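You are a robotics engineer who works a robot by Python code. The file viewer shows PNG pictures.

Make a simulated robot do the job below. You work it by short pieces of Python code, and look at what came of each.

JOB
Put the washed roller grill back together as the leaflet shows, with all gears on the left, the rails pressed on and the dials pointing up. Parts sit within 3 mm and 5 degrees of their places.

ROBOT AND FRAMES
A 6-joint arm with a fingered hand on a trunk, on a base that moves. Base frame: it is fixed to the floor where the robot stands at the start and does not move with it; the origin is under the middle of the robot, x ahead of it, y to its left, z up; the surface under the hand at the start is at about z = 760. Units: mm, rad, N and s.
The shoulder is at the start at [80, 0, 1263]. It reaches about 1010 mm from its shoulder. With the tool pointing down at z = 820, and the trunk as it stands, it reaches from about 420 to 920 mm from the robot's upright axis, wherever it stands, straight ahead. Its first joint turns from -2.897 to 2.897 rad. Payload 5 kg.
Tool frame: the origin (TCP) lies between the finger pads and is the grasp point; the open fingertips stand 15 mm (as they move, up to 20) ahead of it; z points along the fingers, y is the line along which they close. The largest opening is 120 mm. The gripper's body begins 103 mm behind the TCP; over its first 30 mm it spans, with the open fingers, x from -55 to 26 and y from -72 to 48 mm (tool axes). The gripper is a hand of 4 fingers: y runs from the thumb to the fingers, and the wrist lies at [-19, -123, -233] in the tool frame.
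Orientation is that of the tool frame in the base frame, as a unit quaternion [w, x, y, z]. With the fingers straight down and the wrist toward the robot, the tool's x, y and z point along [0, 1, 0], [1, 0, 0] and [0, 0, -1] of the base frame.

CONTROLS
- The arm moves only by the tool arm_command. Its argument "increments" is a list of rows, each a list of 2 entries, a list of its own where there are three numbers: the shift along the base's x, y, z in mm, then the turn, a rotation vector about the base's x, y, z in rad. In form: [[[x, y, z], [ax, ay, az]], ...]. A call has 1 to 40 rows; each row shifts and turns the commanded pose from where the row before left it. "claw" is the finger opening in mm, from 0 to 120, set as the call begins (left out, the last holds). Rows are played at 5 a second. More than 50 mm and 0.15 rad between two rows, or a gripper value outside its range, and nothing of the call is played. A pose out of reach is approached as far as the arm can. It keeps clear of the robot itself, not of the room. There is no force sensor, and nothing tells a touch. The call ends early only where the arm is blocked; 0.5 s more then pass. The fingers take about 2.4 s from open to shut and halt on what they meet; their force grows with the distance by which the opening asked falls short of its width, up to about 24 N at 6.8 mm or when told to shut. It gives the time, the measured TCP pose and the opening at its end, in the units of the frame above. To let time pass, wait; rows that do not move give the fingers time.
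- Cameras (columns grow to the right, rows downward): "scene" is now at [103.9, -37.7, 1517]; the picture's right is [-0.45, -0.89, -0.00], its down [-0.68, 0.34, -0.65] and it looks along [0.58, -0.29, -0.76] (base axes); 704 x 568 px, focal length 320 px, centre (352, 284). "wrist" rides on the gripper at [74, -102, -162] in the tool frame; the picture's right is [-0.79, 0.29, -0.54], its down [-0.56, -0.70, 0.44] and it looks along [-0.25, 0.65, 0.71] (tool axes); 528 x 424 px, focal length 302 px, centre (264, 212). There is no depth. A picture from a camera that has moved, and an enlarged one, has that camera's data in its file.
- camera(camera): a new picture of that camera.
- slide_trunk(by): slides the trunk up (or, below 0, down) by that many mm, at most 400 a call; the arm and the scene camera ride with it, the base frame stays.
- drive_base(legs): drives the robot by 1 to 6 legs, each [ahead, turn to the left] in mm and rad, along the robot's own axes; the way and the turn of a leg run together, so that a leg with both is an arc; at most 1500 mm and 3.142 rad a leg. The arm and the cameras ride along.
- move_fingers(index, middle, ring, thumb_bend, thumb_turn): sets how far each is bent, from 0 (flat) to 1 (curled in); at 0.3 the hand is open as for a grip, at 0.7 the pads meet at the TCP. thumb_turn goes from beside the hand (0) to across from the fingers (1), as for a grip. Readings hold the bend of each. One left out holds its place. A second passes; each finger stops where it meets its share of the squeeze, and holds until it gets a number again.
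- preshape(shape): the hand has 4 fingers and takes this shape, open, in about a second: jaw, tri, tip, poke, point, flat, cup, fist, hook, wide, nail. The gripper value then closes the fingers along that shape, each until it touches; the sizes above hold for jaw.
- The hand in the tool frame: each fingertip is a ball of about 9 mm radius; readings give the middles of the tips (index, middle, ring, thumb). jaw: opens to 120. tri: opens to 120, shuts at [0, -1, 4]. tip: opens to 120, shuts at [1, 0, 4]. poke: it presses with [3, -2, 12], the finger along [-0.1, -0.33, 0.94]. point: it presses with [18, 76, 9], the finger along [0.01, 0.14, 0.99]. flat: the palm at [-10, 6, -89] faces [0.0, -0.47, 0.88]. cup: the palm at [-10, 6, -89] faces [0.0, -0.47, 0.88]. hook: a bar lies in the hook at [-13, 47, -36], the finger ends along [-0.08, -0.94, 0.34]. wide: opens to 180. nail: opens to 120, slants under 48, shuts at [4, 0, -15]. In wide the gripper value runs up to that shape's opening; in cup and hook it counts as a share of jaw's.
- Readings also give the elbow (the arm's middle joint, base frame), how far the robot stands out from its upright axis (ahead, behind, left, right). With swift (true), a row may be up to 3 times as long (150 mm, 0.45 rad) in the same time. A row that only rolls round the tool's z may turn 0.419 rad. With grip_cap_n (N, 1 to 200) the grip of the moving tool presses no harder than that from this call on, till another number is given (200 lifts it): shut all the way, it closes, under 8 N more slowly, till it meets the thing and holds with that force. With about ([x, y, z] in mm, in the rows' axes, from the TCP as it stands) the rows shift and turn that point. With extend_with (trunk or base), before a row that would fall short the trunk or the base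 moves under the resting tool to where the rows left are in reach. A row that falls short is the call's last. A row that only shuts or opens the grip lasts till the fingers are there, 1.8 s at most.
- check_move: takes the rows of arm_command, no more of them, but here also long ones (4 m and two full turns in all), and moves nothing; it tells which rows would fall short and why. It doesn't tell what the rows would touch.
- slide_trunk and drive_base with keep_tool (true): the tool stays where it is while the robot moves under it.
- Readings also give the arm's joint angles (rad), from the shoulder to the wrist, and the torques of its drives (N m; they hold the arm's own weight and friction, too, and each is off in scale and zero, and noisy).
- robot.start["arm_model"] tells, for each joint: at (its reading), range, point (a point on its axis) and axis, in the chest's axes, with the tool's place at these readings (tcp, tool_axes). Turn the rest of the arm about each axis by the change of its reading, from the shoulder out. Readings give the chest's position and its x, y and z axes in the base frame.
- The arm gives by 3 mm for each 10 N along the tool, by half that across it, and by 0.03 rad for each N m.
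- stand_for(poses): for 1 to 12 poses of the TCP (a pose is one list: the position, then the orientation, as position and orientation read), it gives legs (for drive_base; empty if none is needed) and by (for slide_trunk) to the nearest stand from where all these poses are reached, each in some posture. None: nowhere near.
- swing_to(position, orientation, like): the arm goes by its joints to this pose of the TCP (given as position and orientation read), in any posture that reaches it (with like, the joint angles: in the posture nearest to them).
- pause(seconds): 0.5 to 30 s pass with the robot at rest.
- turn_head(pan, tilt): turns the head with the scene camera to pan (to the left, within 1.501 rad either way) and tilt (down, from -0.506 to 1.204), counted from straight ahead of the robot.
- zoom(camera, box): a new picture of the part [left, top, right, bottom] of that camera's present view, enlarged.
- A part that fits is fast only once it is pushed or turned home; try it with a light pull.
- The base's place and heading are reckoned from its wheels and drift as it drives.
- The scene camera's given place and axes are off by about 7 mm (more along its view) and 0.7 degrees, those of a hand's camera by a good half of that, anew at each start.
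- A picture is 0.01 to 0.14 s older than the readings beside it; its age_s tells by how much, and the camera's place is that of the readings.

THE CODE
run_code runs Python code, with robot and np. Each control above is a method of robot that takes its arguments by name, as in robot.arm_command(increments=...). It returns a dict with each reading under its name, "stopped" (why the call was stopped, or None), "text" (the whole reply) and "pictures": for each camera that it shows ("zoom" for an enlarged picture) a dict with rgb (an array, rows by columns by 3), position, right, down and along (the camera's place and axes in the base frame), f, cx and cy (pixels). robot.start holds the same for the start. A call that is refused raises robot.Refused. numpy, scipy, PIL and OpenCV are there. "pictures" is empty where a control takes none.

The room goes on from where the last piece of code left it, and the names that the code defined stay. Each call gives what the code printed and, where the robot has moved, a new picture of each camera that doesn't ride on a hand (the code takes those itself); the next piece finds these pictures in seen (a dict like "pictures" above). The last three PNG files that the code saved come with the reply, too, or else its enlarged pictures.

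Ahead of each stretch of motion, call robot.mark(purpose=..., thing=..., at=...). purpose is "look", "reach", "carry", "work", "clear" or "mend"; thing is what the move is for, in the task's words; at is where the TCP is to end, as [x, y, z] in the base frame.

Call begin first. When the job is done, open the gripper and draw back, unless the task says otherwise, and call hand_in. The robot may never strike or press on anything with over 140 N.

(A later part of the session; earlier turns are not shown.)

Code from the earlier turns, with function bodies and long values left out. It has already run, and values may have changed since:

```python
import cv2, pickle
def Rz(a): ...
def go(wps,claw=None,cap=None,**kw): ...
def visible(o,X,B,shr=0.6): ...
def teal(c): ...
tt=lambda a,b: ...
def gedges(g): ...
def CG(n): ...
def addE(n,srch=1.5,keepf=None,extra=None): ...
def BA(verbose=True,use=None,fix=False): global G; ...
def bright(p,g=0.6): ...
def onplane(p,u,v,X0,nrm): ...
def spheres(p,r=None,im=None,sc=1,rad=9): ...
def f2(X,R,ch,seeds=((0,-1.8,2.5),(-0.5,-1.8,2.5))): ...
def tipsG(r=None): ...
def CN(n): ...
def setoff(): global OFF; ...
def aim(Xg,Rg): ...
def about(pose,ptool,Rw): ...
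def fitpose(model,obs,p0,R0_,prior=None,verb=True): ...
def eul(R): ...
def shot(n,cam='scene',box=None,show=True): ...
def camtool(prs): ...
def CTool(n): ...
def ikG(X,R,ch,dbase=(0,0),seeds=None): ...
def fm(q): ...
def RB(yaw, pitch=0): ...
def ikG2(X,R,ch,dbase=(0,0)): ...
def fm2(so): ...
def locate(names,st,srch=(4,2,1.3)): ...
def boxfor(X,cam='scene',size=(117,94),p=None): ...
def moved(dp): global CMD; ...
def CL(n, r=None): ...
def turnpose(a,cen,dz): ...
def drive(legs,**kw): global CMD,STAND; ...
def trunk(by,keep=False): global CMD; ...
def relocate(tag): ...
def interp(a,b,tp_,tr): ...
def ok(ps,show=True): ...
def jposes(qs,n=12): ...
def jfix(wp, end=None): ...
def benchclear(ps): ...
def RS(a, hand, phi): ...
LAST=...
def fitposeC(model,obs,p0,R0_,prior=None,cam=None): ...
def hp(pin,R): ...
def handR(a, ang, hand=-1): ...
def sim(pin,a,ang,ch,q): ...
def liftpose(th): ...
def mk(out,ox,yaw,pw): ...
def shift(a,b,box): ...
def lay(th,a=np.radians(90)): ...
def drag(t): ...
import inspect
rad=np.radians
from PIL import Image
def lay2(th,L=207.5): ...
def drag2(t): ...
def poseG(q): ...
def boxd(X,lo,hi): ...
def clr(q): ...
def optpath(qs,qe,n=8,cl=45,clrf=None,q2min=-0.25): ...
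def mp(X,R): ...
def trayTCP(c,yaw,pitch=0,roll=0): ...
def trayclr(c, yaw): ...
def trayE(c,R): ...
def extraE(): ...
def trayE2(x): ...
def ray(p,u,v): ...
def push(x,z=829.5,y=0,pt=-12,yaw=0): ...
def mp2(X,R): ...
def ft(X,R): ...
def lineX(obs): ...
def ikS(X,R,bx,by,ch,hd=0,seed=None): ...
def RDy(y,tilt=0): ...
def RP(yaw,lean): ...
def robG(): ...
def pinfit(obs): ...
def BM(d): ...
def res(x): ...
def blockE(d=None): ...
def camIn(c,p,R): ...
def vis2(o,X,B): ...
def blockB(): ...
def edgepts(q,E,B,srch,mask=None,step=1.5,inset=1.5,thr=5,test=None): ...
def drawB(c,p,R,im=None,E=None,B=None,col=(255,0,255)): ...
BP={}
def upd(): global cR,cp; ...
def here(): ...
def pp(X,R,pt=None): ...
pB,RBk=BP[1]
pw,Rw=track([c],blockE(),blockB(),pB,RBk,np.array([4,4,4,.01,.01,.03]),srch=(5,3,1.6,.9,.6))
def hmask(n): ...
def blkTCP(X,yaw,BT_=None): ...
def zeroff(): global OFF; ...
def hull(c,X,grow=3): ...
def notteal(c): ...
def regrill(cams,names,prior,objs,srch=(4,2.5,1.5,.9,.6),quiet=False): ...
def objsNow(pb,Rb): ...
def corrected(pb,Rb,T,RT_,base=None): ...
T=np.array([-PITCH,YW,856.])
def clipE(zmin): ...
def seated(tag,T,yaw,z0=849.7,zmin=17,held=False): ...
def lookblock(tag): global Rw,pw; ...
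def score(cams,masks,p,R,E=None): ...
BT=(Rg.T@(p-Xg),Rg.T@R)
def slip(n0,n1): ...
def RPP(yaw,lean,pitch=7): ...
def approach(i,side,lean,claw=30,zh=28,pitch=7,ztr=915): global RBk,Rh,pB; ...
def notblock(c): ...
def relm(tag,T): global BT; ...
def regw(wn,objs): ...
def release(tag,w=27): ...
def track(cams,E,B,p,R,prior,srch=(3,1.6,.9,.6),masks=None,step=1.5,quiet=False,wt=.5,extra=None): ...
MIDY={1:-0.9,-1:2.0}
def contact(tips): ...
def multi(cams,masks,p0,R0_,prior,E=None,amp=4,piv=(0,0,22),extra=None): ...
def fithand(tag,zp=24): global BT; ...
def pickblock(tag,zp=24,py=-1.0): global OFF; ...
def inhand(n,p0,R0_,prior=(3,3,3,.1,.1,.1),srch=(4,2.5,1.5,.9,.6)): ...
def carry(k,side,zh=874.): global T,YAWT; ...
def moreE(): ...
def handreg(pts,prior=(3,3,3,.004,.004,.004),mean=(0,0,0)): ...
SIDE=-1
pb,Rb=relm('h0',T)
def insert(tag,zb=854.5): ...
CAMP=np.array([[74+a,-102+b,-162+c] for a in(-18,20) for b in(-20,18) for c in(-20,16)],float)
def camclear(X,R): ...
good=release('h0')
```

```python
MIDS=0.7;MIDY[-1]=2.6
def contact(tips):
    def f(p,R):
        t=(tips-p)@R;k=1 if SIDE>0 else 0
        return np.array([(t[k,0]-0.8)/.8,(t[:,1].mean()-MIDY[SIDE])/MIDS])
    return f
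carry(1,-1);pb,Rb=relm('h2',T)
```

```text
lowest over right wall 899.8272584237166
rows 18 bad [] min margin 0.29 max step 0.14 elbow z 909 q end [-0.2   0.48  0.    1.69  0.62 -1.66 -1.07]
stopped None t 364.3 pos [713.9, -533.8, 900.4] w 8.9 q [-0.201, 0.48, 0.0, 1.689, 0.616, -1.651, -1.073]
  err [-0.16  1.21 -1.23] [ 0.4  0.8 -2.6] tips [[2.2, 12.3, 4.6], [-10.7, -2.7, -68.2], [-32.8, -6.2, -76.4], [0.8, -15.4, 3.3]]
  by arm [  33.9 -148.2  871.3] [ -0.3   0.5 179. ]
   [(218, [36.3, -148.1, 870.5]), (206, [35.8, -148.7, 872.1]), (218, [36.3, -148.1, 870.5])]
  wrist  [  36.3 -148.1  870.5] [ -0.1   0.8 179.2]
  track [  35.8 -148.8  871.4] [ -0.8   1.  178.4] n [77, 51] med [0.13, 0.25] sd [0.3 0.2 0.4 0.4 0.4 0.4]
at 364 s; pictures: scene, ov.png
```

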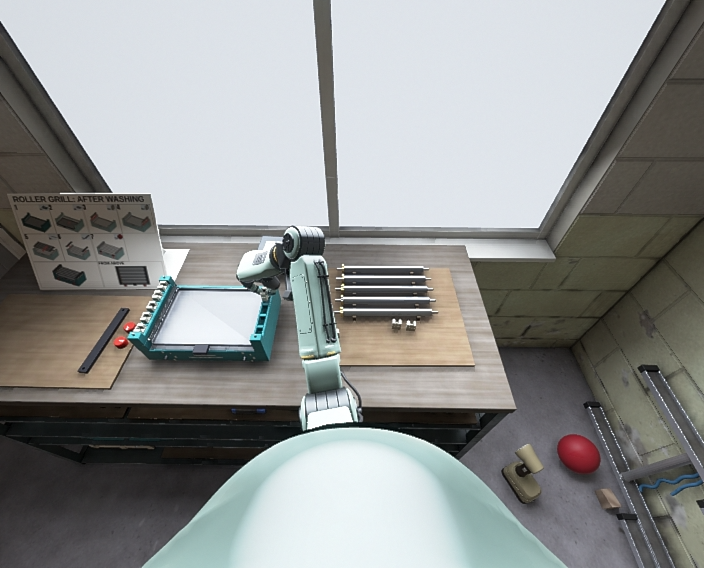

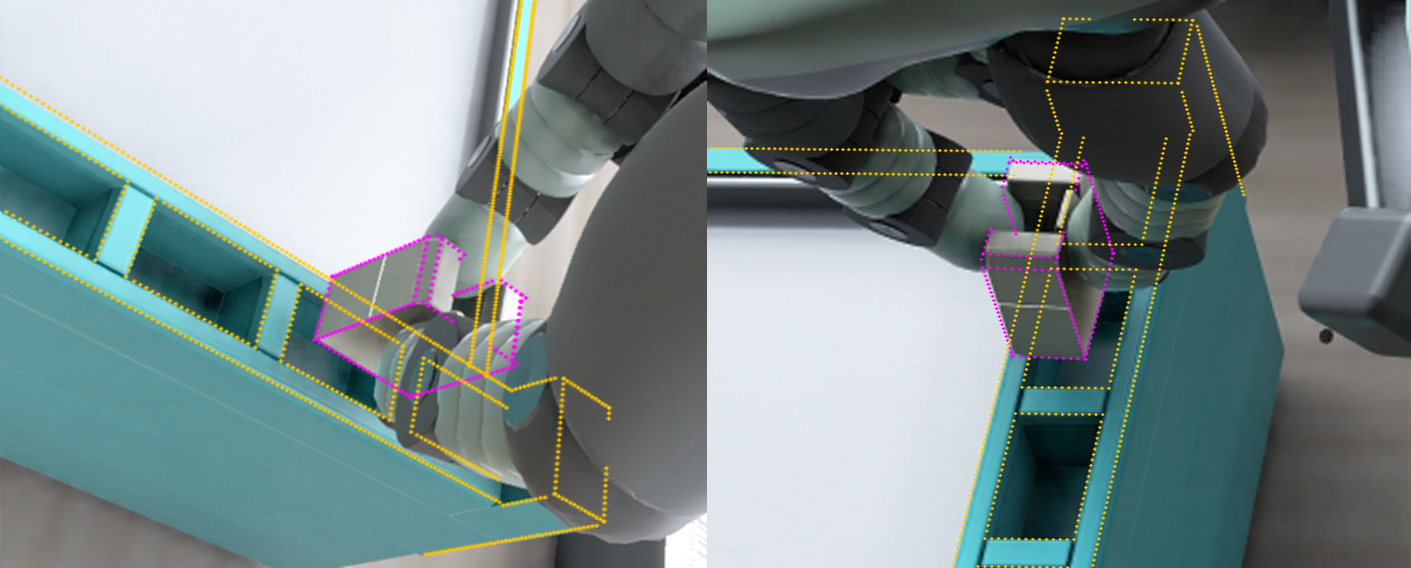

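```python
wn=['h2w','h2wa'];cw,dw,s=regw(wn,objsNow(pb,Rb));cs,ds=regrill([CG('h2s')],['h2s'],(1,1,1,.001,.001,.001),objsNow(pb,Rb),srch=(2,1.2,.7),quiet=True)
best=None
for rz in(0,-3,-6):
    for c in cw+cs:c['_c']={}
    p2,R2=track([cw[-1],cs[-1]],blockE(),blockB(),pb,Rz(rad(rz))@Rb,np.array([1.5,1.5,1.5,.04,.04,.06]),srch=(1.5,.9,.6),masks=[hmask(wn[-1]),notblock(cs[-1])]);s=score([cw[-1],cs[-1]],[hmask(wn[-1]),notblock(cs[-1])],p2,R2);print(s)
    if best is None or s>best[0]:best=(s,p2,R2)
_,p2,R2=best
Image.fromarray(np.hstack([cv2.resize(x[130:400,230:480],None,fx=2.4,fy=2.4,interpolation=cv2.INTER_CUBIC) for x in(bright(cs[-1]),drawB(cs[-1],p2,R2,bright(cs[-1])))])).save('ov.png')
```

```text
track [  35.4 -149.1  872.2] [ -1.4   1.4 177.5] n [78, 51] med [0.11, 0.1] sd [0.3 0.2 0.4 0.3 0.4 0.4]
85.20958051791635
  track [  35.4 -149.1  872.2] [ -1.4   1.4 177.4] n [79, 52] med [0.11, 0.11] sd [0.3 0.2 0.4 0.3 0.4 0.4]
85.13006688575624
  track [  35.5 -149.2  872.2] [ -1.4   1.4 177.2] n [79, 51] med [0.11, 0.08] sd [0.3 0.2 0.4 0.3 0.4 0.4]
84.8444856373424
at 364 s; pictures: ov.png
```

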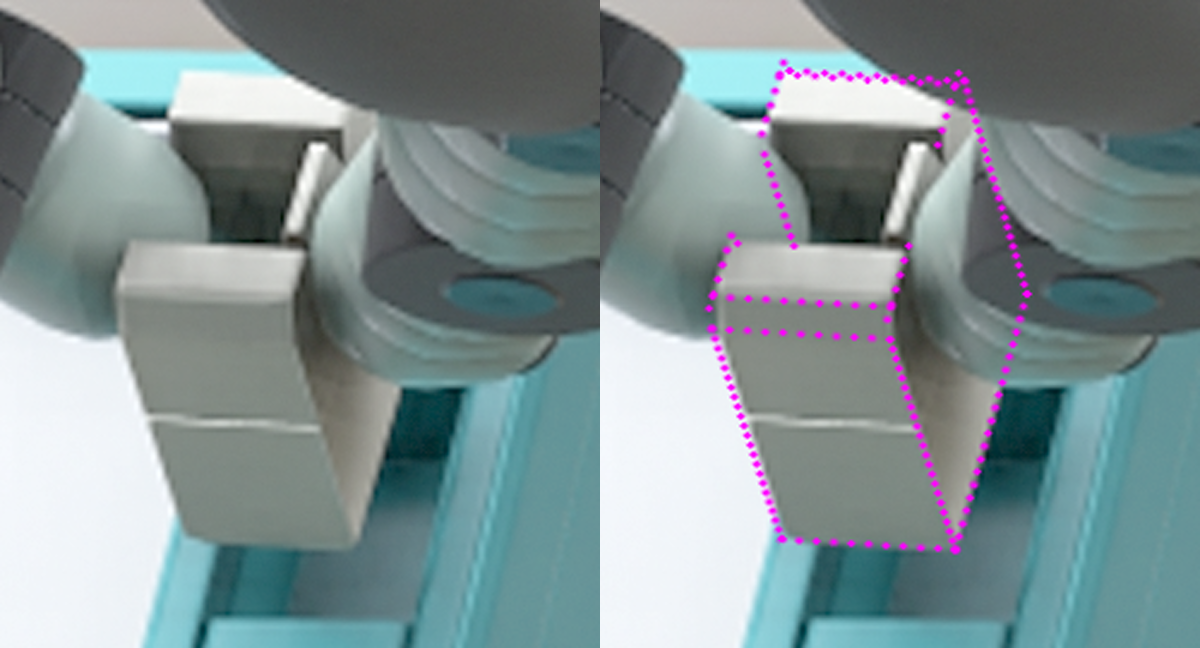

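```python
src=inspect.getsource(relm).replace("    a=drawB(cw[-1],p2,R2,bright","    if len(edgepts(camIn(cs[-1],p2,R2),blockE(),blockB(),.7,notblock(cs[-1])))>24: p2,R2=track([cw[-1],cs[-1]],blockE(),blockB(),p2,R2,np.array([1.5,1.5,1.5,.035,.035,.05]),srch=(1.3,.9,.6),masks=[hmask(wn[-1]),notblock(cs[-1])])\n    a=drawB(cw[-1],p2,R2,bright");exec(src)
pb,Rb=p2,R2;insert('h2')
```

```text
rows 8 bad [] min margin 0.32 max step 0.02 elbow z 960 q end [-0.2   0.5   0.    1.62  0.63 -1.66 -1.13]
stopped None t 366.2 pos [714.2, -534.1, 881.9] w 8.6 q [-0.202, 0.494, 0.0, 1.623, 0.623, -1.66, -1.126]
  err [-0.83  1.85 -2.06] [-2.5  2.1  2.1] tips [[2.2, 12.3, 4.6], [-11.3, -4.8, -68.6], [-31.5, -6.1, -74.8], [0.8, -15.4, 3.3]]
at 366 s; pictures: scene, ov.png
```

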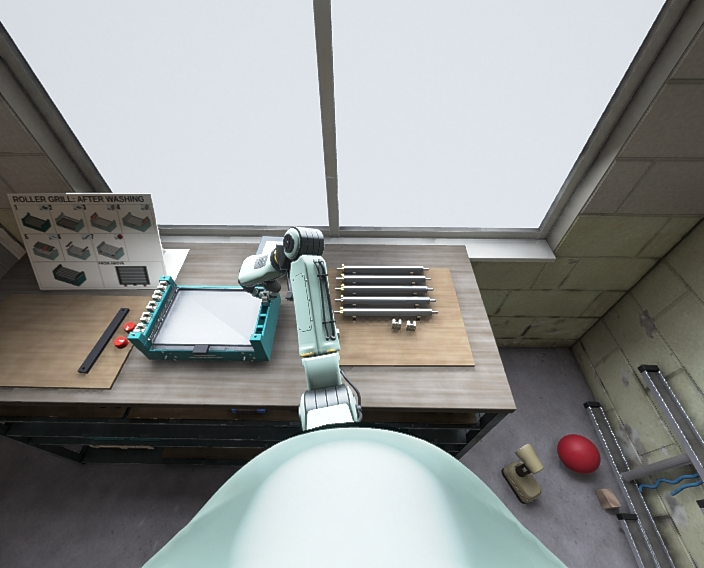

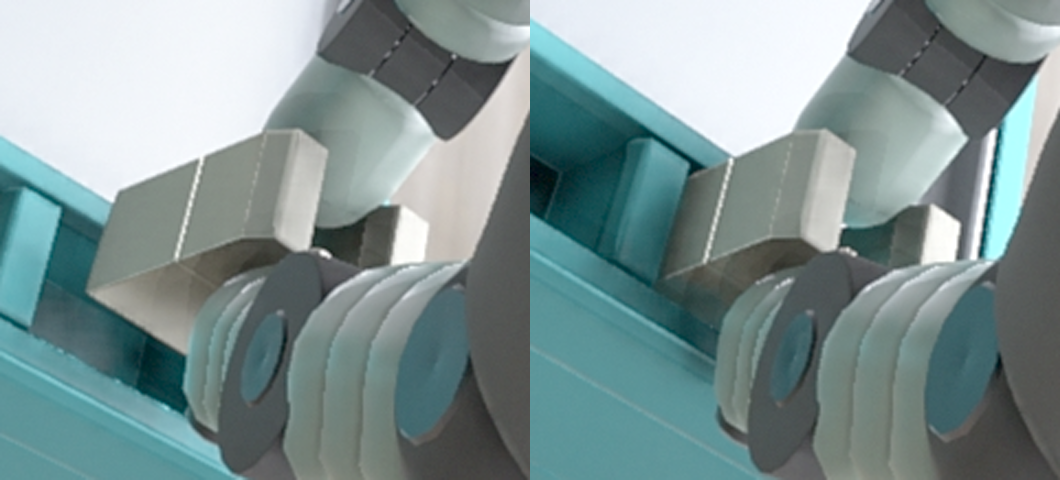

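```python
def cycle(prev,i,lean,k,claw=28,zp=24,py=-0.8,pitch=7):
    global pb,Rb
    good=release(prev);print(good);assert good
    a=np.array(Image.open('ov.png'))
    approach(i,SIDE,lean,claw=claw,pitch=pitch);im=lookblock('k%d'%i);Image.fromarray(np.hstack([a,im])).save('k.png')
    assert np.linalg.norm(pw-pB)<6
    im2=pickblock('k%d'%i,zp,py);Image.fromarray(im2).save('blk.png')
    t=(np.array(LAST['fingertips'])[[0,3]]-BT[0])@BT[1];assert 5<LAST['width']<14 and abs(t[:,0]).max()<4.5 and t[:,2].min()>19 and t[:,2].max()<27.5
    carry(k,SIDE);pb,Rb=relm('h%d'%i,T)
cycle('h2',3,20,0)
```

```text
stopped None t 367.9 pos [714.2, -534.0, 882.0] w 25.3 q [-0.202, 0.494, 0.0, 1.623, 0.623, -1.66, -1.126]
  err [-0.83  1.95 -1.96] [-2.7  2.1  4. ] tips [[1.2, 23.2, 5.6], [-12.2, -5.7, -56.0], [-33.1, -7.8, -65.2], [0.3, -22.8, 3.8]]
  track [  35.9 -150.3  850.9] [ -0.1   0.7 179.9] n [53] med [0.05] sd [0.6 0.5 0.6 0.8 0.5 0.5]
  seat score 40 reg 155
True
TCP clear of grill 33
rows 14 bad [] min margin 0.28 max step 0.12 elbow z 895 q end [-0.26  0.03  0.    2.08 -0.36 -1.35 -0.05]
stopped None t 371.1 pos [597.2, -689.6, 823.2] w 26.0 q [-0.262, 0.021, 0.0, 2.072, -0.361, -1.333, -0.045]
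  err [ 1.27  2.17 -2.56] [ 1.8 -4.2  3.8] tips [[1.2, 23.2, 5.6], [-11.8, -5.2, -56.1], [-33.1, -7.8, -65.2], [-0.1, -23.7, 3.8]]
  track [ -26.7 -336.8  769.1] [-0.1  0.4 98.8] n [101] med [0.08] sd [0.7 0.5 0.9 0.3 0.4 0.4]
  vs scene [-1.4  1.2 -0.9]
rows 5 bad [] min margin 0.50 max step 0.02 elbow z 894 q end [-0.26  0.    0.    2.02 -0.37 -1.27 -0.02]
stopped None t 372.3 pos [594.5, -689.9, 796.4] w 26.0 q [-0.264, -0.007, 0.0, 2.025, -0.37, -1.262, -0.016]
  err [-1.06  1.9  -3.23] [ 3.3 -2.9  3.6] tips [[1.2, 23.2, 5.6], [-11.8, -5.2, -56.1], [-33.1, -7.8, -65.2], [-0.1, -23.7, 3.8]]
  tips [[0.2, -22.4, 24.5], [-0.8, 24.4, 20.8]]
stopped None t 373.8 pos [594.6, -690.0, 796.7] w 7.2 q [-0.264, -0.007, 0.0, 2.025, -0.37, -1.262, -0.016]
  err [-0.96  1.8  -2.93] [ 1.9 -4.7  1.1] tips [[2.0, 11.2, 4.7], [-12.2, -3.6, -61.4], [-34.0, -8.2, -71.3], [0.3, -16.1, 2.7]]
  multi [ -27.7 -336.8  770.4] [ -0.5  -1.2 102.6] score 77
  tips in block [[0.7, -11.7, 22.5], [1.4, 15.7, 21.7]]
lowest over right wall 899.7170056673167
rows 15 bad [] min margin 0.32 max step 0.14 elbow z 895 q end [-0.21  0.35  0.    1.88  0.62 -1.61 -1.17]
stopped None t 377.3 pos [679.1, -518.5, 896.8] w 6.9 q [-0.222, 0.34, 0.0, 1.876, 0.62, -1.606, -1.166]
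  err [-1.6   4.14 -2.74] [1.8 7.  0.9] tips [[2.0, 11.2, 4.7], [-11.2, -3.0, -68.8], [-33.1, -5.4, -76.9], [0.3, -16.1, 2.7]]
  by arm [  -4.2 -146.3  870. ] [  -0.2   -0.  -179.4]
   [(216, [-0.5, -145.9, 869.9]), (226, [-0.6, -146.0, 870.2]), (217, [-0.5, -145.9, 869.8])]
  wrist  [  -0.6 -146.   870.2] [  -0.9    0.8 -179.6]
  track [  -1.3 -146.6  870.7] [  -1.     0.7 -179.4] n [77, 29] med [0.22, 0.14] sd [0.3 0.2 0.3 0.4 0.4 0.4]
  track [  -1.8 -147.   871.6] [  -1.     0.7 -179.1] n [75, 29] med [0.1, 0.06] sd [0.3 0.2 0.3 0.4 0.5 0.6]
at 377 s; pictures: scene, k.png, blk.png, ov.png
```

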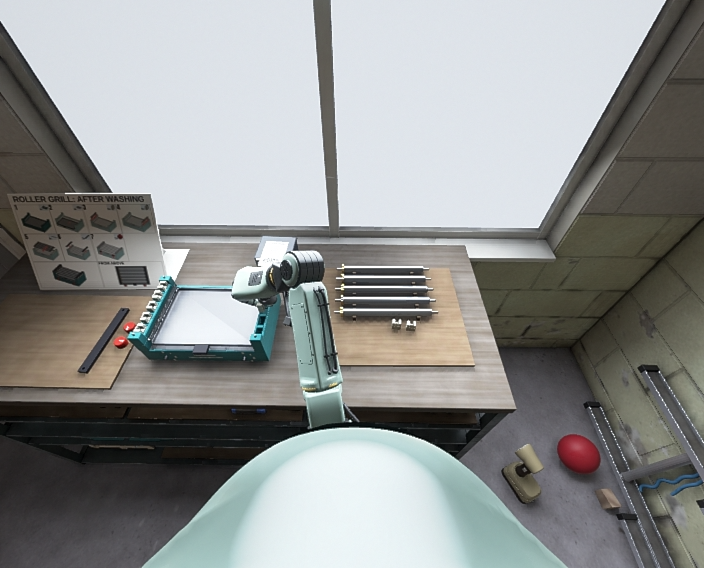

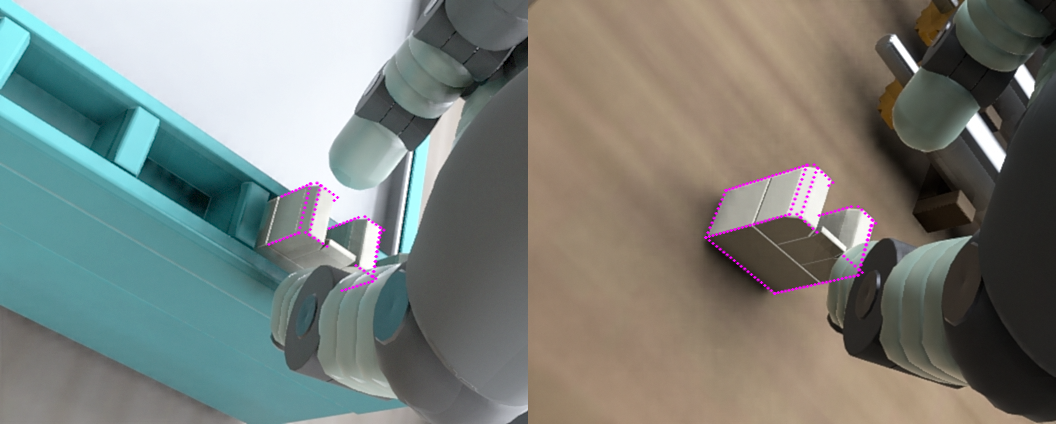

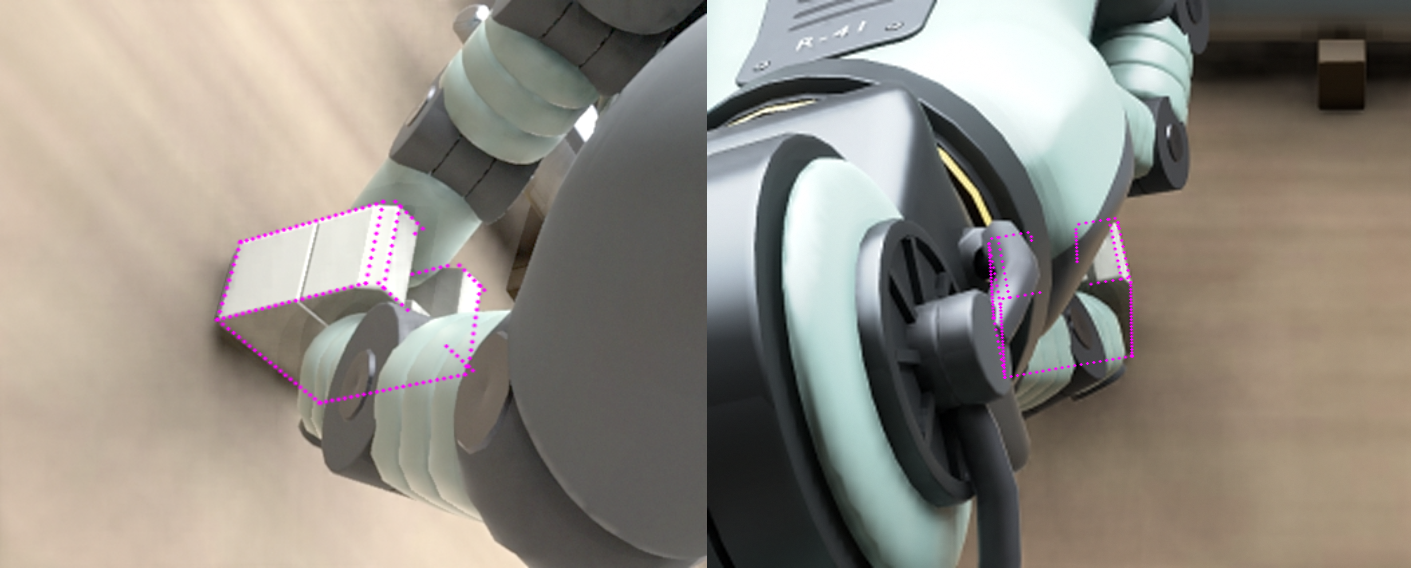

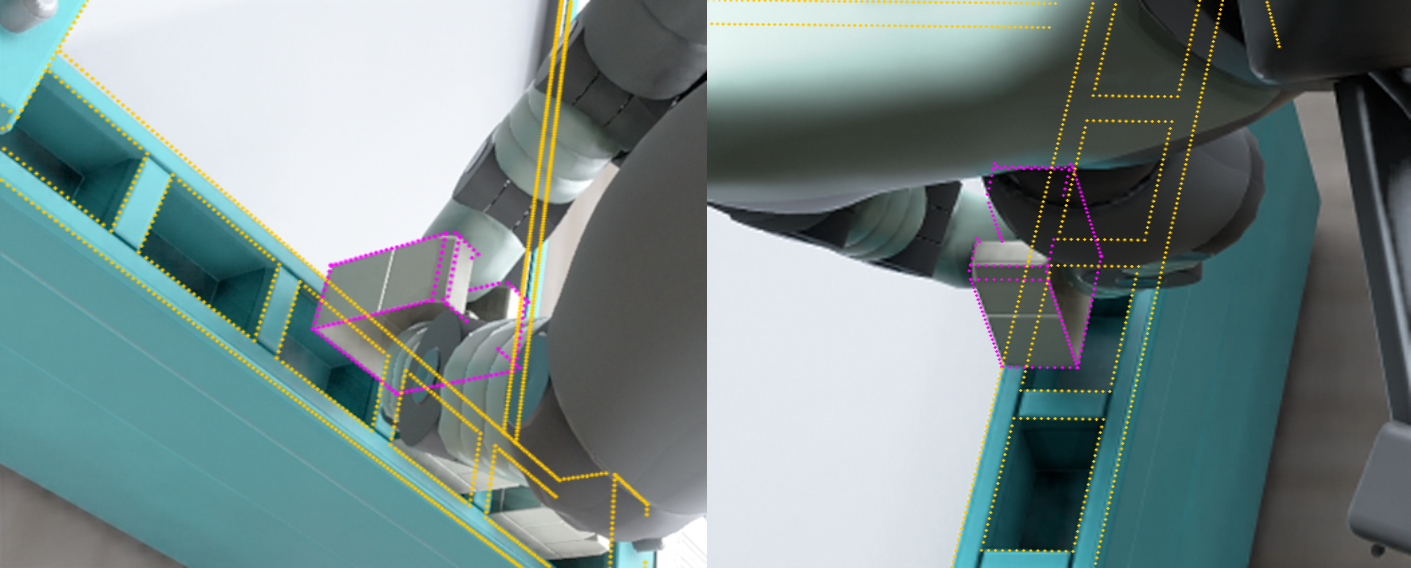

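```python
r=go([corrected(pb,Rb,T*[1,1,0]+[0,0,867.5],Rz(np.pi))],v=4,w=0.03)
pb,Rb=relm('h3',T)
if np.abs(pb[:2]-T[:2]).max()<1.8:
    a=np.array(Image.open('ov.png'));Image.fromarray(a).save('k.png');insert('h3')
```

```text
rows 4 bad [] min margin 0.39 max step 0.01 elbow z 931 q end [-0.22  0.35  0.    1.87  0.6  -1.61 -1.16]
stopped None t 378.2 pos [680.4, -522.3, 893.4] w 6.9 q [-0.222, 0.344, 0.0, 1.871, 0.6, -1.609, -1.155]
  err [-1.37  3.75 -2.09] [4.6 3.3 0.7] tips [[2.3, 10.6, 4.8], [-11.2, -3.0, -68.8], [-33.1, -5.4, -76.9], [0.3, -16.1, 2.7]]
  by arm [  -1.8 -149.7  866.4] [   0.5   -0.3 -179.8]
   [(183, [0.8, -149.7, 866.6]), (203, [0.8, -149.7, 866.2]), (191, [0.8, -149.7, 866.0])]
  wrist  [   0.8 -149.7  866.2] [  -0.2    0.4 -179.7]
  track [   0.1 -150.4  866.8] [  -0.2    0.4 -179.6] n [80, 31] med [0.19, 0.15] sd [0.3 0.2 0.3 0.4 0.4 0.4]
  track [  -0.4 -150.8  867.8] [  -0.2    0.1 -179.8] n [75, 31] med [0.07, 0.07] sd [0.3 0.2 0.3 0.4 0.5 0.5]
rows 6 bad [] min margin 0.39 max step 0.01 elbow z 930 q end [-0.22  0.34  0.    1.85  0.59 -1.59 -1.17]
stopped None t 379.7 pos [681.8, -521.8, 880.5] w 6.6 q [-0.223, 0.33, 0.0, 1.85, 0.59, -1.58, -1.171]
  err [-0.55  3.88 -1.73] [ 2.6  4.3 -0.4] tips [[1.7, 10.3, 5.2], [-11.2, -3.0, -68.8], [-33.3, -5.4, -78.0], [0.8, -15.6, 3.1]]
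at 380 s; pictures: scene, k.png, ov.png
```

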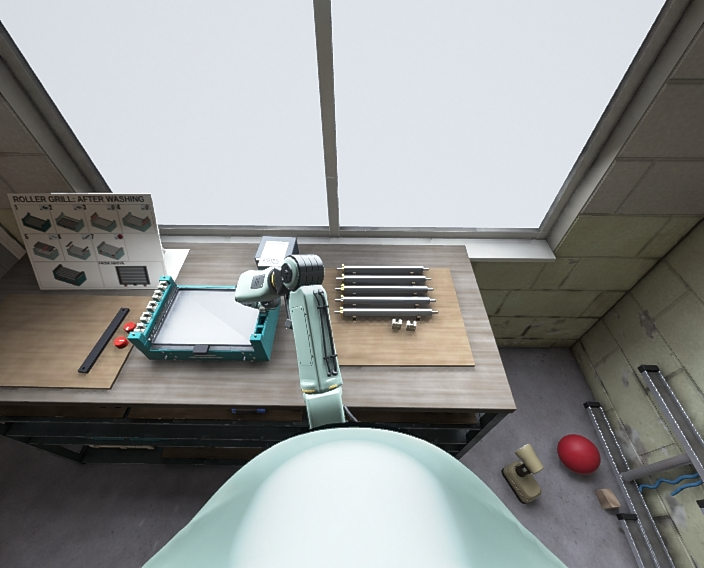

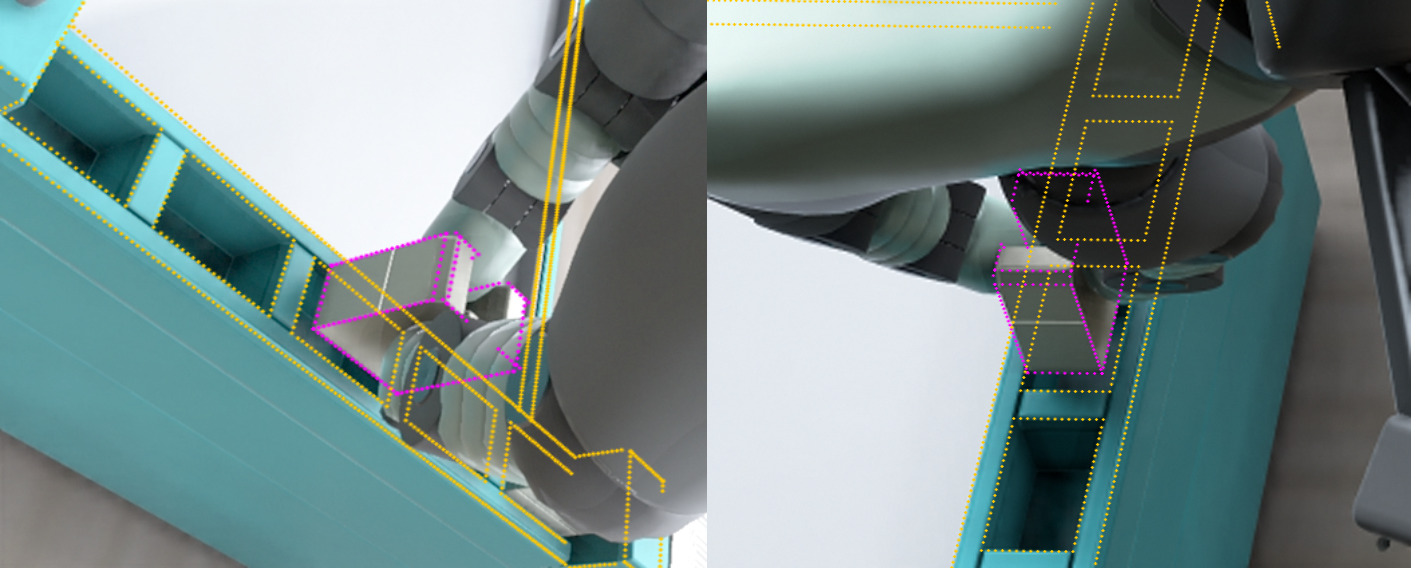

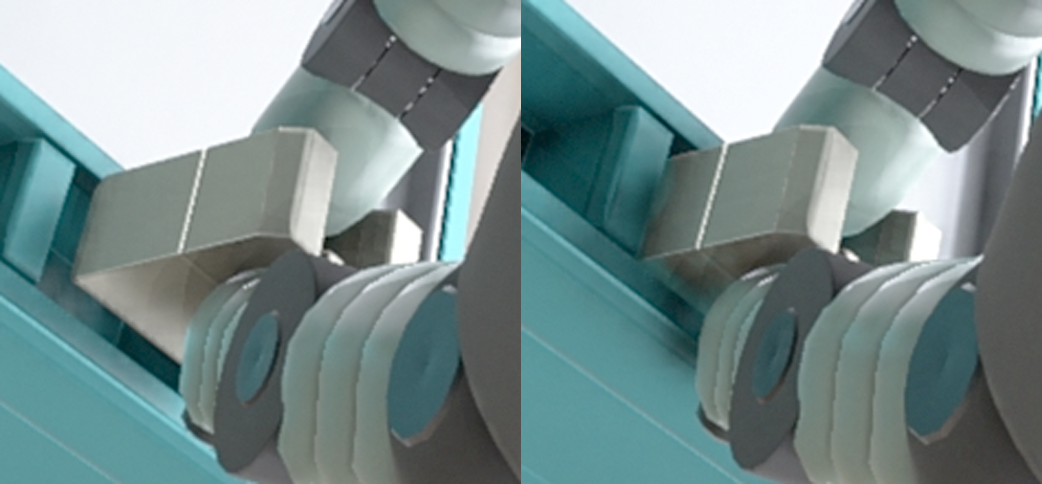

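```python
cycle('h3',6,24,-1,claw=22,zp=24.5,py=-0.2)
```

```text
stopped None t 381.3 pos [682.0, -522.1, 880.6] w 28.1 q [-0.223, 0.332, 0.0, 1.85, 0.59, -1.58, -1.171]
  err [-0.35  3.58 -1.63] [ 2.6  4.3 -0.4] tips [[1.0, 22.3, 5.3], [-11.4, -3.7, -56.8], [-32.6, -8.3, -65.6], [-0.2, -24.0, 3.1]]
  track [   0.1 -150.3  850.3] [ -0.    0.6 178.6] n [45] med [0.14] sd [0.6 0.5 0.5 0.8 0.6 0.7]
  seat score 29 reg 158
True
TCP clear of grill 40
rows 16 bad [] min margin 0.35 max step 0.09 elbow z 901 q end [ 0.07  0.11  0.    1.95 -0.37 -1.28 -0.13]
stopped None t 384.9 pos [569.5, -867.5, 822.0] w 18.3 q [0.07, 0.106, 0.0, 1.955, -0.374, -1.276, -0.122]
  err [-1.22  2.96 -3.67] [-0.3  0.1 -0.7] tips [[2.2, 19.7, 5.9], [-11.4, -3.7, -56.8], [-33.1, -8.7, -64.8], [-0.5, -20.8, 3.8]]
  track [   6.3 -513.7  770. ] [ 0.1  0.2 84.4] n [94] med [0.08] sd [0.4 0.6 0.7 0.4 0.3 0.4]
  vs scene [-3.6  1.7 -0. ]
rows 5 bad [] min margin 0.62 max step 0.02 elbow z 899 q end [ 0.07  0.08  0.    1.91 -0.38 -1.22 -0.1 ]
stopped None t 386.1 pos [565.3, -864.4, 798.7] w 18.3 q [0.066, 0.073, 0.0, 1.918, -0.384, -1.215, -0.093]
  err [-2.15  4.3  -2.14] [-0.3  0.1 -0.7] tips [[2.2, 19.7, 5.9], [-11.4, -3.7, -56.8], [-33.1, -8.7, -64.8], [-0.5, -20.8, 3.8]]
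  tips [[2.4, -15.9, 24.9], [0.8, 24.7, 22.9]]
stopped None t 387.4 pos [565.2, -864.4, 798.9] w 9.0 q [0.066, 0.073, 0.0, 1.92, -0.384, -1.215, -0.094]
  err [-2.25  4.3  -1.94] [-0.3  0.1 -0.7] tips [[2.2, 12.2, 4.4], [-11.3, -4.8, -61.6], [-33.2, -8.6, -71.1], [-0.4, -14.3, 3.0]]
  multi [   3.4 -512.5  772.1] [-0.3 -0.2 91.8] score 68
  tips in block [[0.8, -11.5, 23.3], [2.4, 15.1, 22.6]]
lowest over right wall 899.780066122509
rows 16 bad [] min margin 0.35 max step 0.11 elbow z 897 q end [-0.26  0.22  0.    2.05  0.53 -1.56 -1.1 ]
stopped None t 391.1 pos [644.9, -510.2, 899.0] w 9.3 q [-0.265, 0.218, 0.0, 2.054, 0.524, -1.557, -1.093]
  err [-0.61  1.21 -1.1 ] [ 0.8  2.8 -3.5] tips [[2.2, 12.2, 4.4], [-11.3, -2.7, -70.5], [-33.3, -5.1, -77.5], [-0.4, -14.3, 3.0]]
  by arm [ -38.5 -148.1  871.6] [ -0.    0.  178.9]
   [(186, [-35.6, -147.3, 870.5]), (186, [-35.6, -147.3, 870.5]), (185, [-35.6, -147.3, 870.5])]
  wrist  [ -35.6 -147.3  870.5] [ -0.4   1.  179. ]
  track [ -35.7 -147.4  870.5] [ -0.6   1.5 178.7] n [74, 9] med [0.13, 0.24] sd [0.4 0.3 0.4 0.5 0.5 0.5]
at 391 s; pictures: scene, k.png, blk.png, ov.png
```

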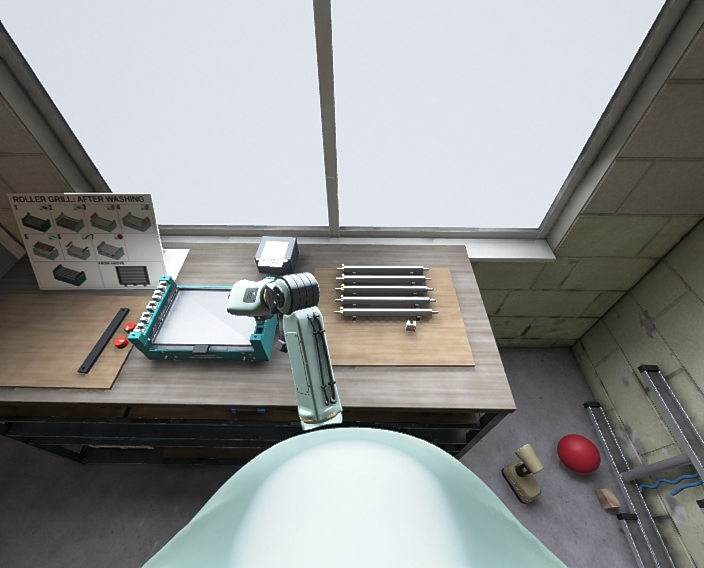

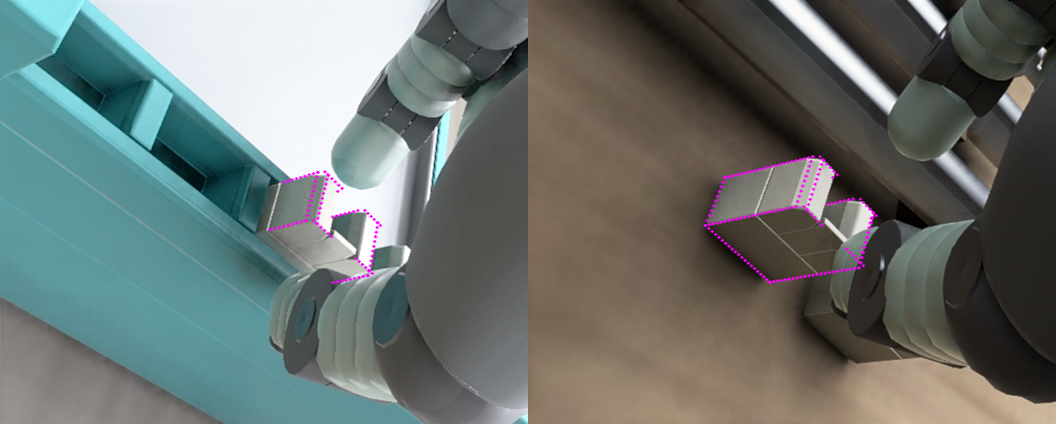

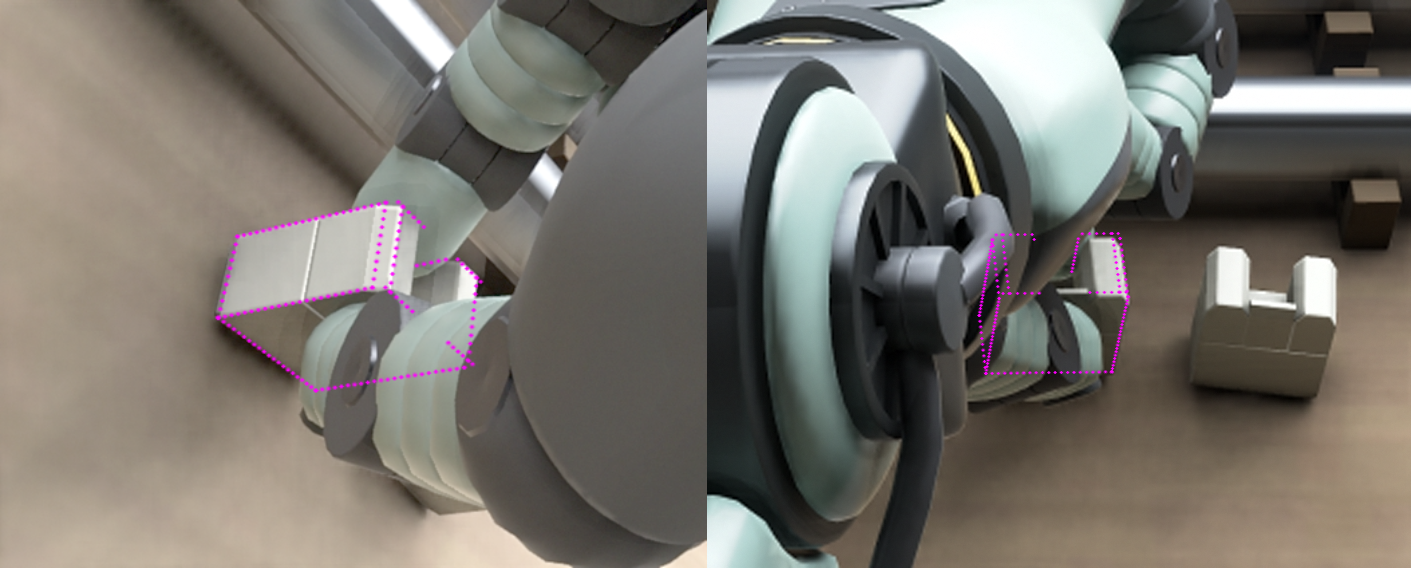

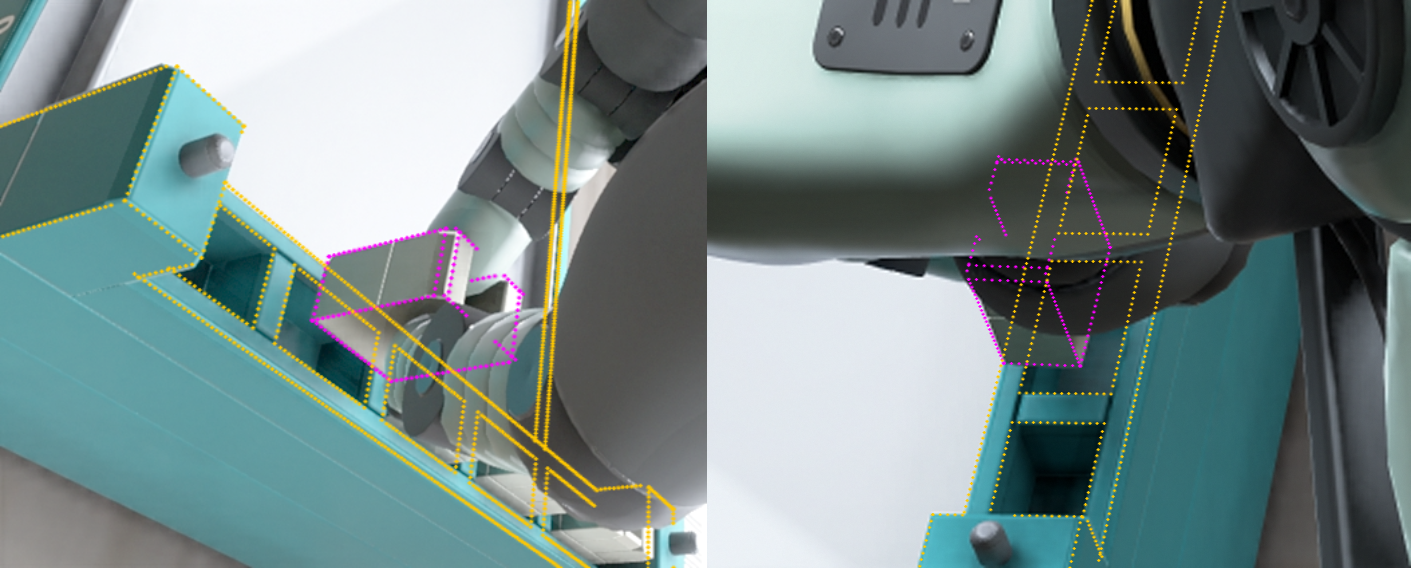

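```python
pb=pb+[-0.6,-0.6,0.8];insert('h6')
```

```text
rows 7 bad [] min margin 0.41 max step 0.02 elbow z 913 q end [-0.25  0.23  0.    2.01  0.55 -1.56 -1.13]
stopped None t 393.0 pos [645.5, -511.8, 881.8] w 9.3 q [-0.257, 0.218, 0.0, 2.009, 0.545, -1.555, -1.129]
  err [-0.36  2.   -1.51] [ 0.8 -0.7  1.6] tips [[2.2, 12.2, 4.4], [-11.6, -1.8, -70.0], [-33.3, -5.1, -77.5], [-0.4, -14.3, 3.0]]
at 393 s; pictures: scene, ov.png
```

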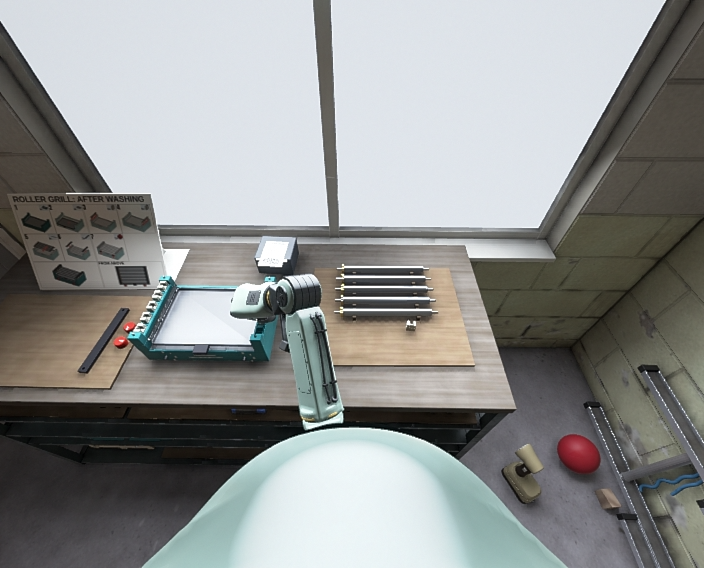

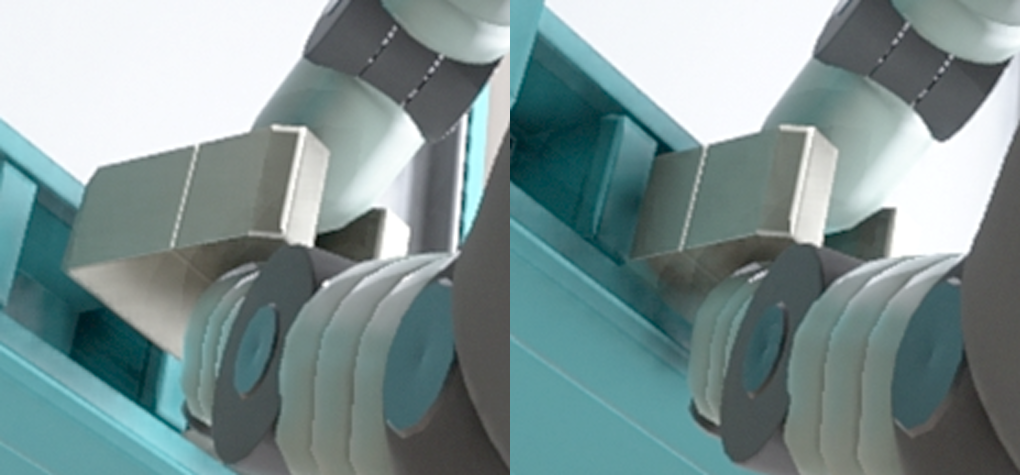

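```python
src=inspect.getsource(pickblock).replace("OFF=(0.2*rdir+0.6*(OFF[0]@tdir)*tdir","OFF=(0.75*(OFF[0]@rdir)*rdir+0.9*(OFF[0]@tdir)*tdir");exec(src)
cycle('h6',7,24,-2,claw=24,zp=24.5,py=-0.3)
```

```text
stopped None t 394.7 pos [645.6, -511.8, 881.7] w 28.1 q [-0.255, 0.218, 0.0, 2.009, 0.545, -1.555, -1.129]
  err [-0.26  2.   -1.61] [ 0.8 -0.7  1.6] tips [[0.3, 22.1, 5.3], [-11.1, -4.2, -57.8], [-33.3, -8.1, -66.3], [-0.4, -24.8, 3.1]]
  track [ -35.7 -150.6  849.5] [  0.2   0.9 177.8] n [44] med [0.12] sd [0.6 0.5 0.5 0.8 0.6 0.6]
  seat score 29 reg 131
True
TCP clear of grill 45
rows 16 bad [] min margin 0.33 max step 0.08 elbow z 899 q end [ 0.17  0.12  0.    1.95 -0.31 -1.26 -0.19]
stopped None t 398.3 pos [551.8, -906.6, 822.6] w 24.1 q [0.169, 0.11, 0.0, 1.948, -0.311, -1.251, -0.195]
  err [-0.33  0.74 -3.07] [3.3 1.1 2.4] tips [[0.5, 20.7, 5.2], [-12.8, -4.1, -55.7], [-32.6, -7.2, -64.9], [-0.7, -22.0, 3.7]]
  track [   2.4 -555.4  772.1] [ 0.1  0.1 83.2] n [97] med [0.09] sd [0.4 0.6 0.6 0.4 0.4 0.4]
  vs scene [-2.2  1.   2.1]
rows 5 bad [] min margin 0.62 max step 0.02 elbow z 900 q end [ 0.17  0.09  0.    1.91 -0.32 -1.2  -0.17]
stopped None t 399.6 pos [549.5, -904.7, 799.8] w 24.1 q [0.168, 0.086, 0.0, 1.911, -0.318, -1.194, -0.175]
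  err [-1.48  1.83 -3.18] [3.3 1.1 2.4] tips [[0.5, 20.7, 5.2], [-12.8, -4.1, -55.7], [-32.6, -7.2, -64.9], [-0.7, -22.0, 3.7]]
  tips [[-0.1, -19.2, 25.3], [-0.7, 23.4, 21.9]]
stopped None t 401.1 pos [549.6, -904.7, 800.0] w 10.1 q [0.168, 0.086, 0.0, 1.911, -0.318, -1.194, -0.175]
  err [-1.38  1.83 -2.98] [3.3 1.1 2.4] tips [[3.5, 11.4, 5.1], [-12.2, -3.9, -61.5], [-32.6, -7.6, -71.2], [-0.8, -15.7, 2.7]]
  multi [   1.3 -555.3  771. ] [ 0.3 -0.3 90.2] score 72
  tips in block [[1.5, -11.4, 24.3], [1.8, 16.1, 24.8]]
lowest over right wall 899.8127942550983
rows 16 bad [] min margin 0.28 max step 0.10 elbow z 896 q end [-0.28  0.16  0.    2.15  0.53 -1.59 -1.07]
stopped None t 404.7 pos [615.1, -499.5, 898.6] w 8.2 q [-0.276, 0.152, 0.0, 2.145, 0.531, -1.573, -1.077]
  err [ 0.1   0.77 -3.65] [ 4.8  0.  -1.7] tips [[1.6, 12.1, 5.3], [-10.8, -3.5, -68.5], [-33.1, -5.0, -78.7], [-0.2, -14.1, 2.7]]
  by arm [ -69.8 -148.   869.1] [ -0.7  -0.  179.7]
   [(125, [-67.4, -149.4, 868.7]), (125, [-67.5, -149.4, 868.8]), (125, [-67.3, -149.3, 868.5])]
  wrist  [ -67.4 -149.4  868.7] [ -0.7  -0.1 179.7]
  track [ -67.3 -149.2  868.5] [ -1.    0.2 179.7] n [66, 0] med [0.14] sd [0.5 0.3 0.4 0.5 0.6 0.5]
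at 405 s; pictures: scene, k.png, blk.png, ov.png
```

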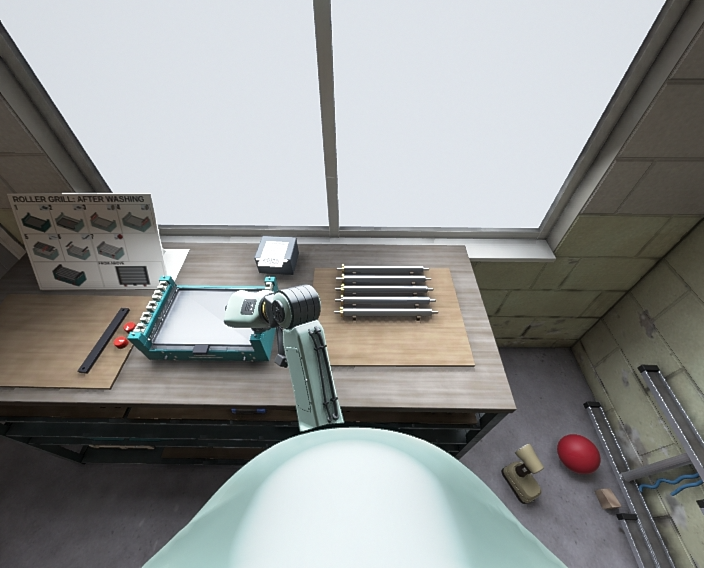

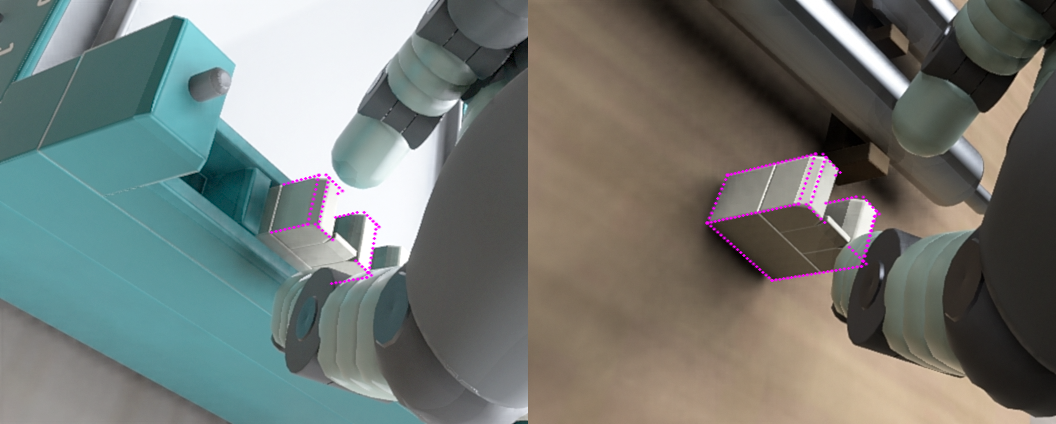

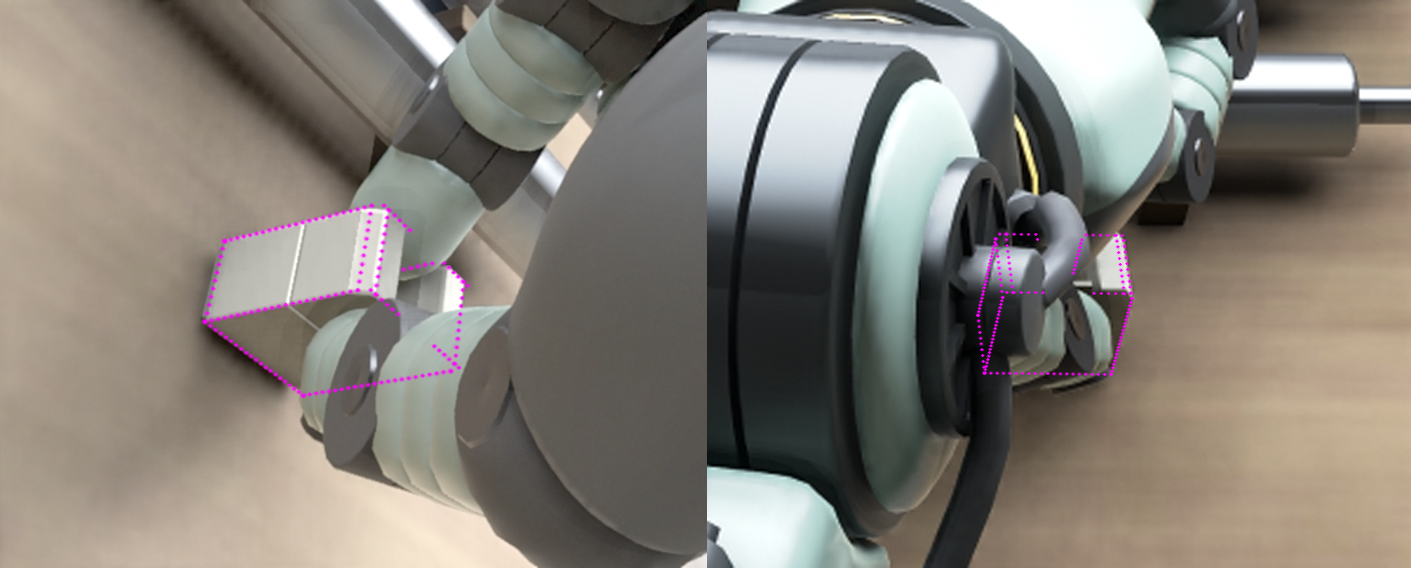

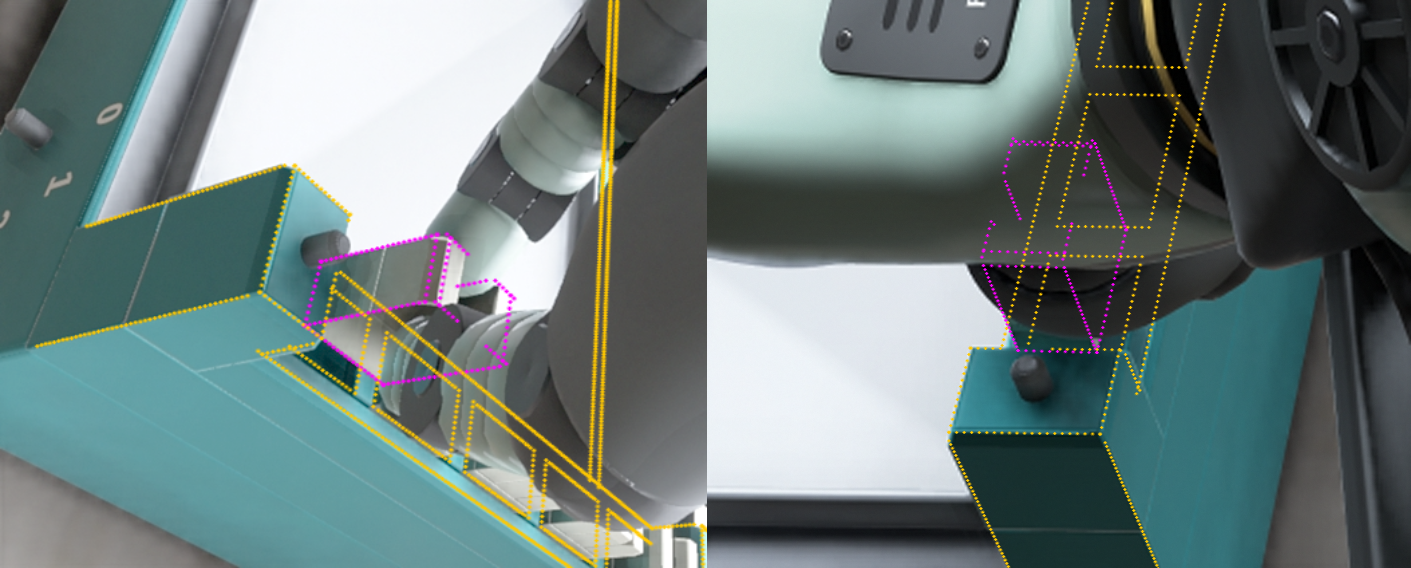

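```python
pb=pb+[-0.6,-0.5,0.7];insert('h7')
```

```text
rows 7 bad [] min margin 0.41 max step 0.02 elbow z 904 q end [-0.28  0.14  0.    2.13  0.52 -1.57 -1.09]
stopped None t 406.6 pos [609.8, -497.9, 884.6] w 8.0 q [-0.291, 0.133, 0.0, 2.133, 0.513, -1.553, -1.091]
  err [-1.45  1.2  -3.  ] [ 2.2 -0.6 -1.9] tips [[1.6, 12.1, 5.3], [-10.8, -3.5, -68.5], [-33.1, -5.0, -78.7], [-0.2, -14.1, 2.7]]
at 407 s; pictures: scene, ov.png
```

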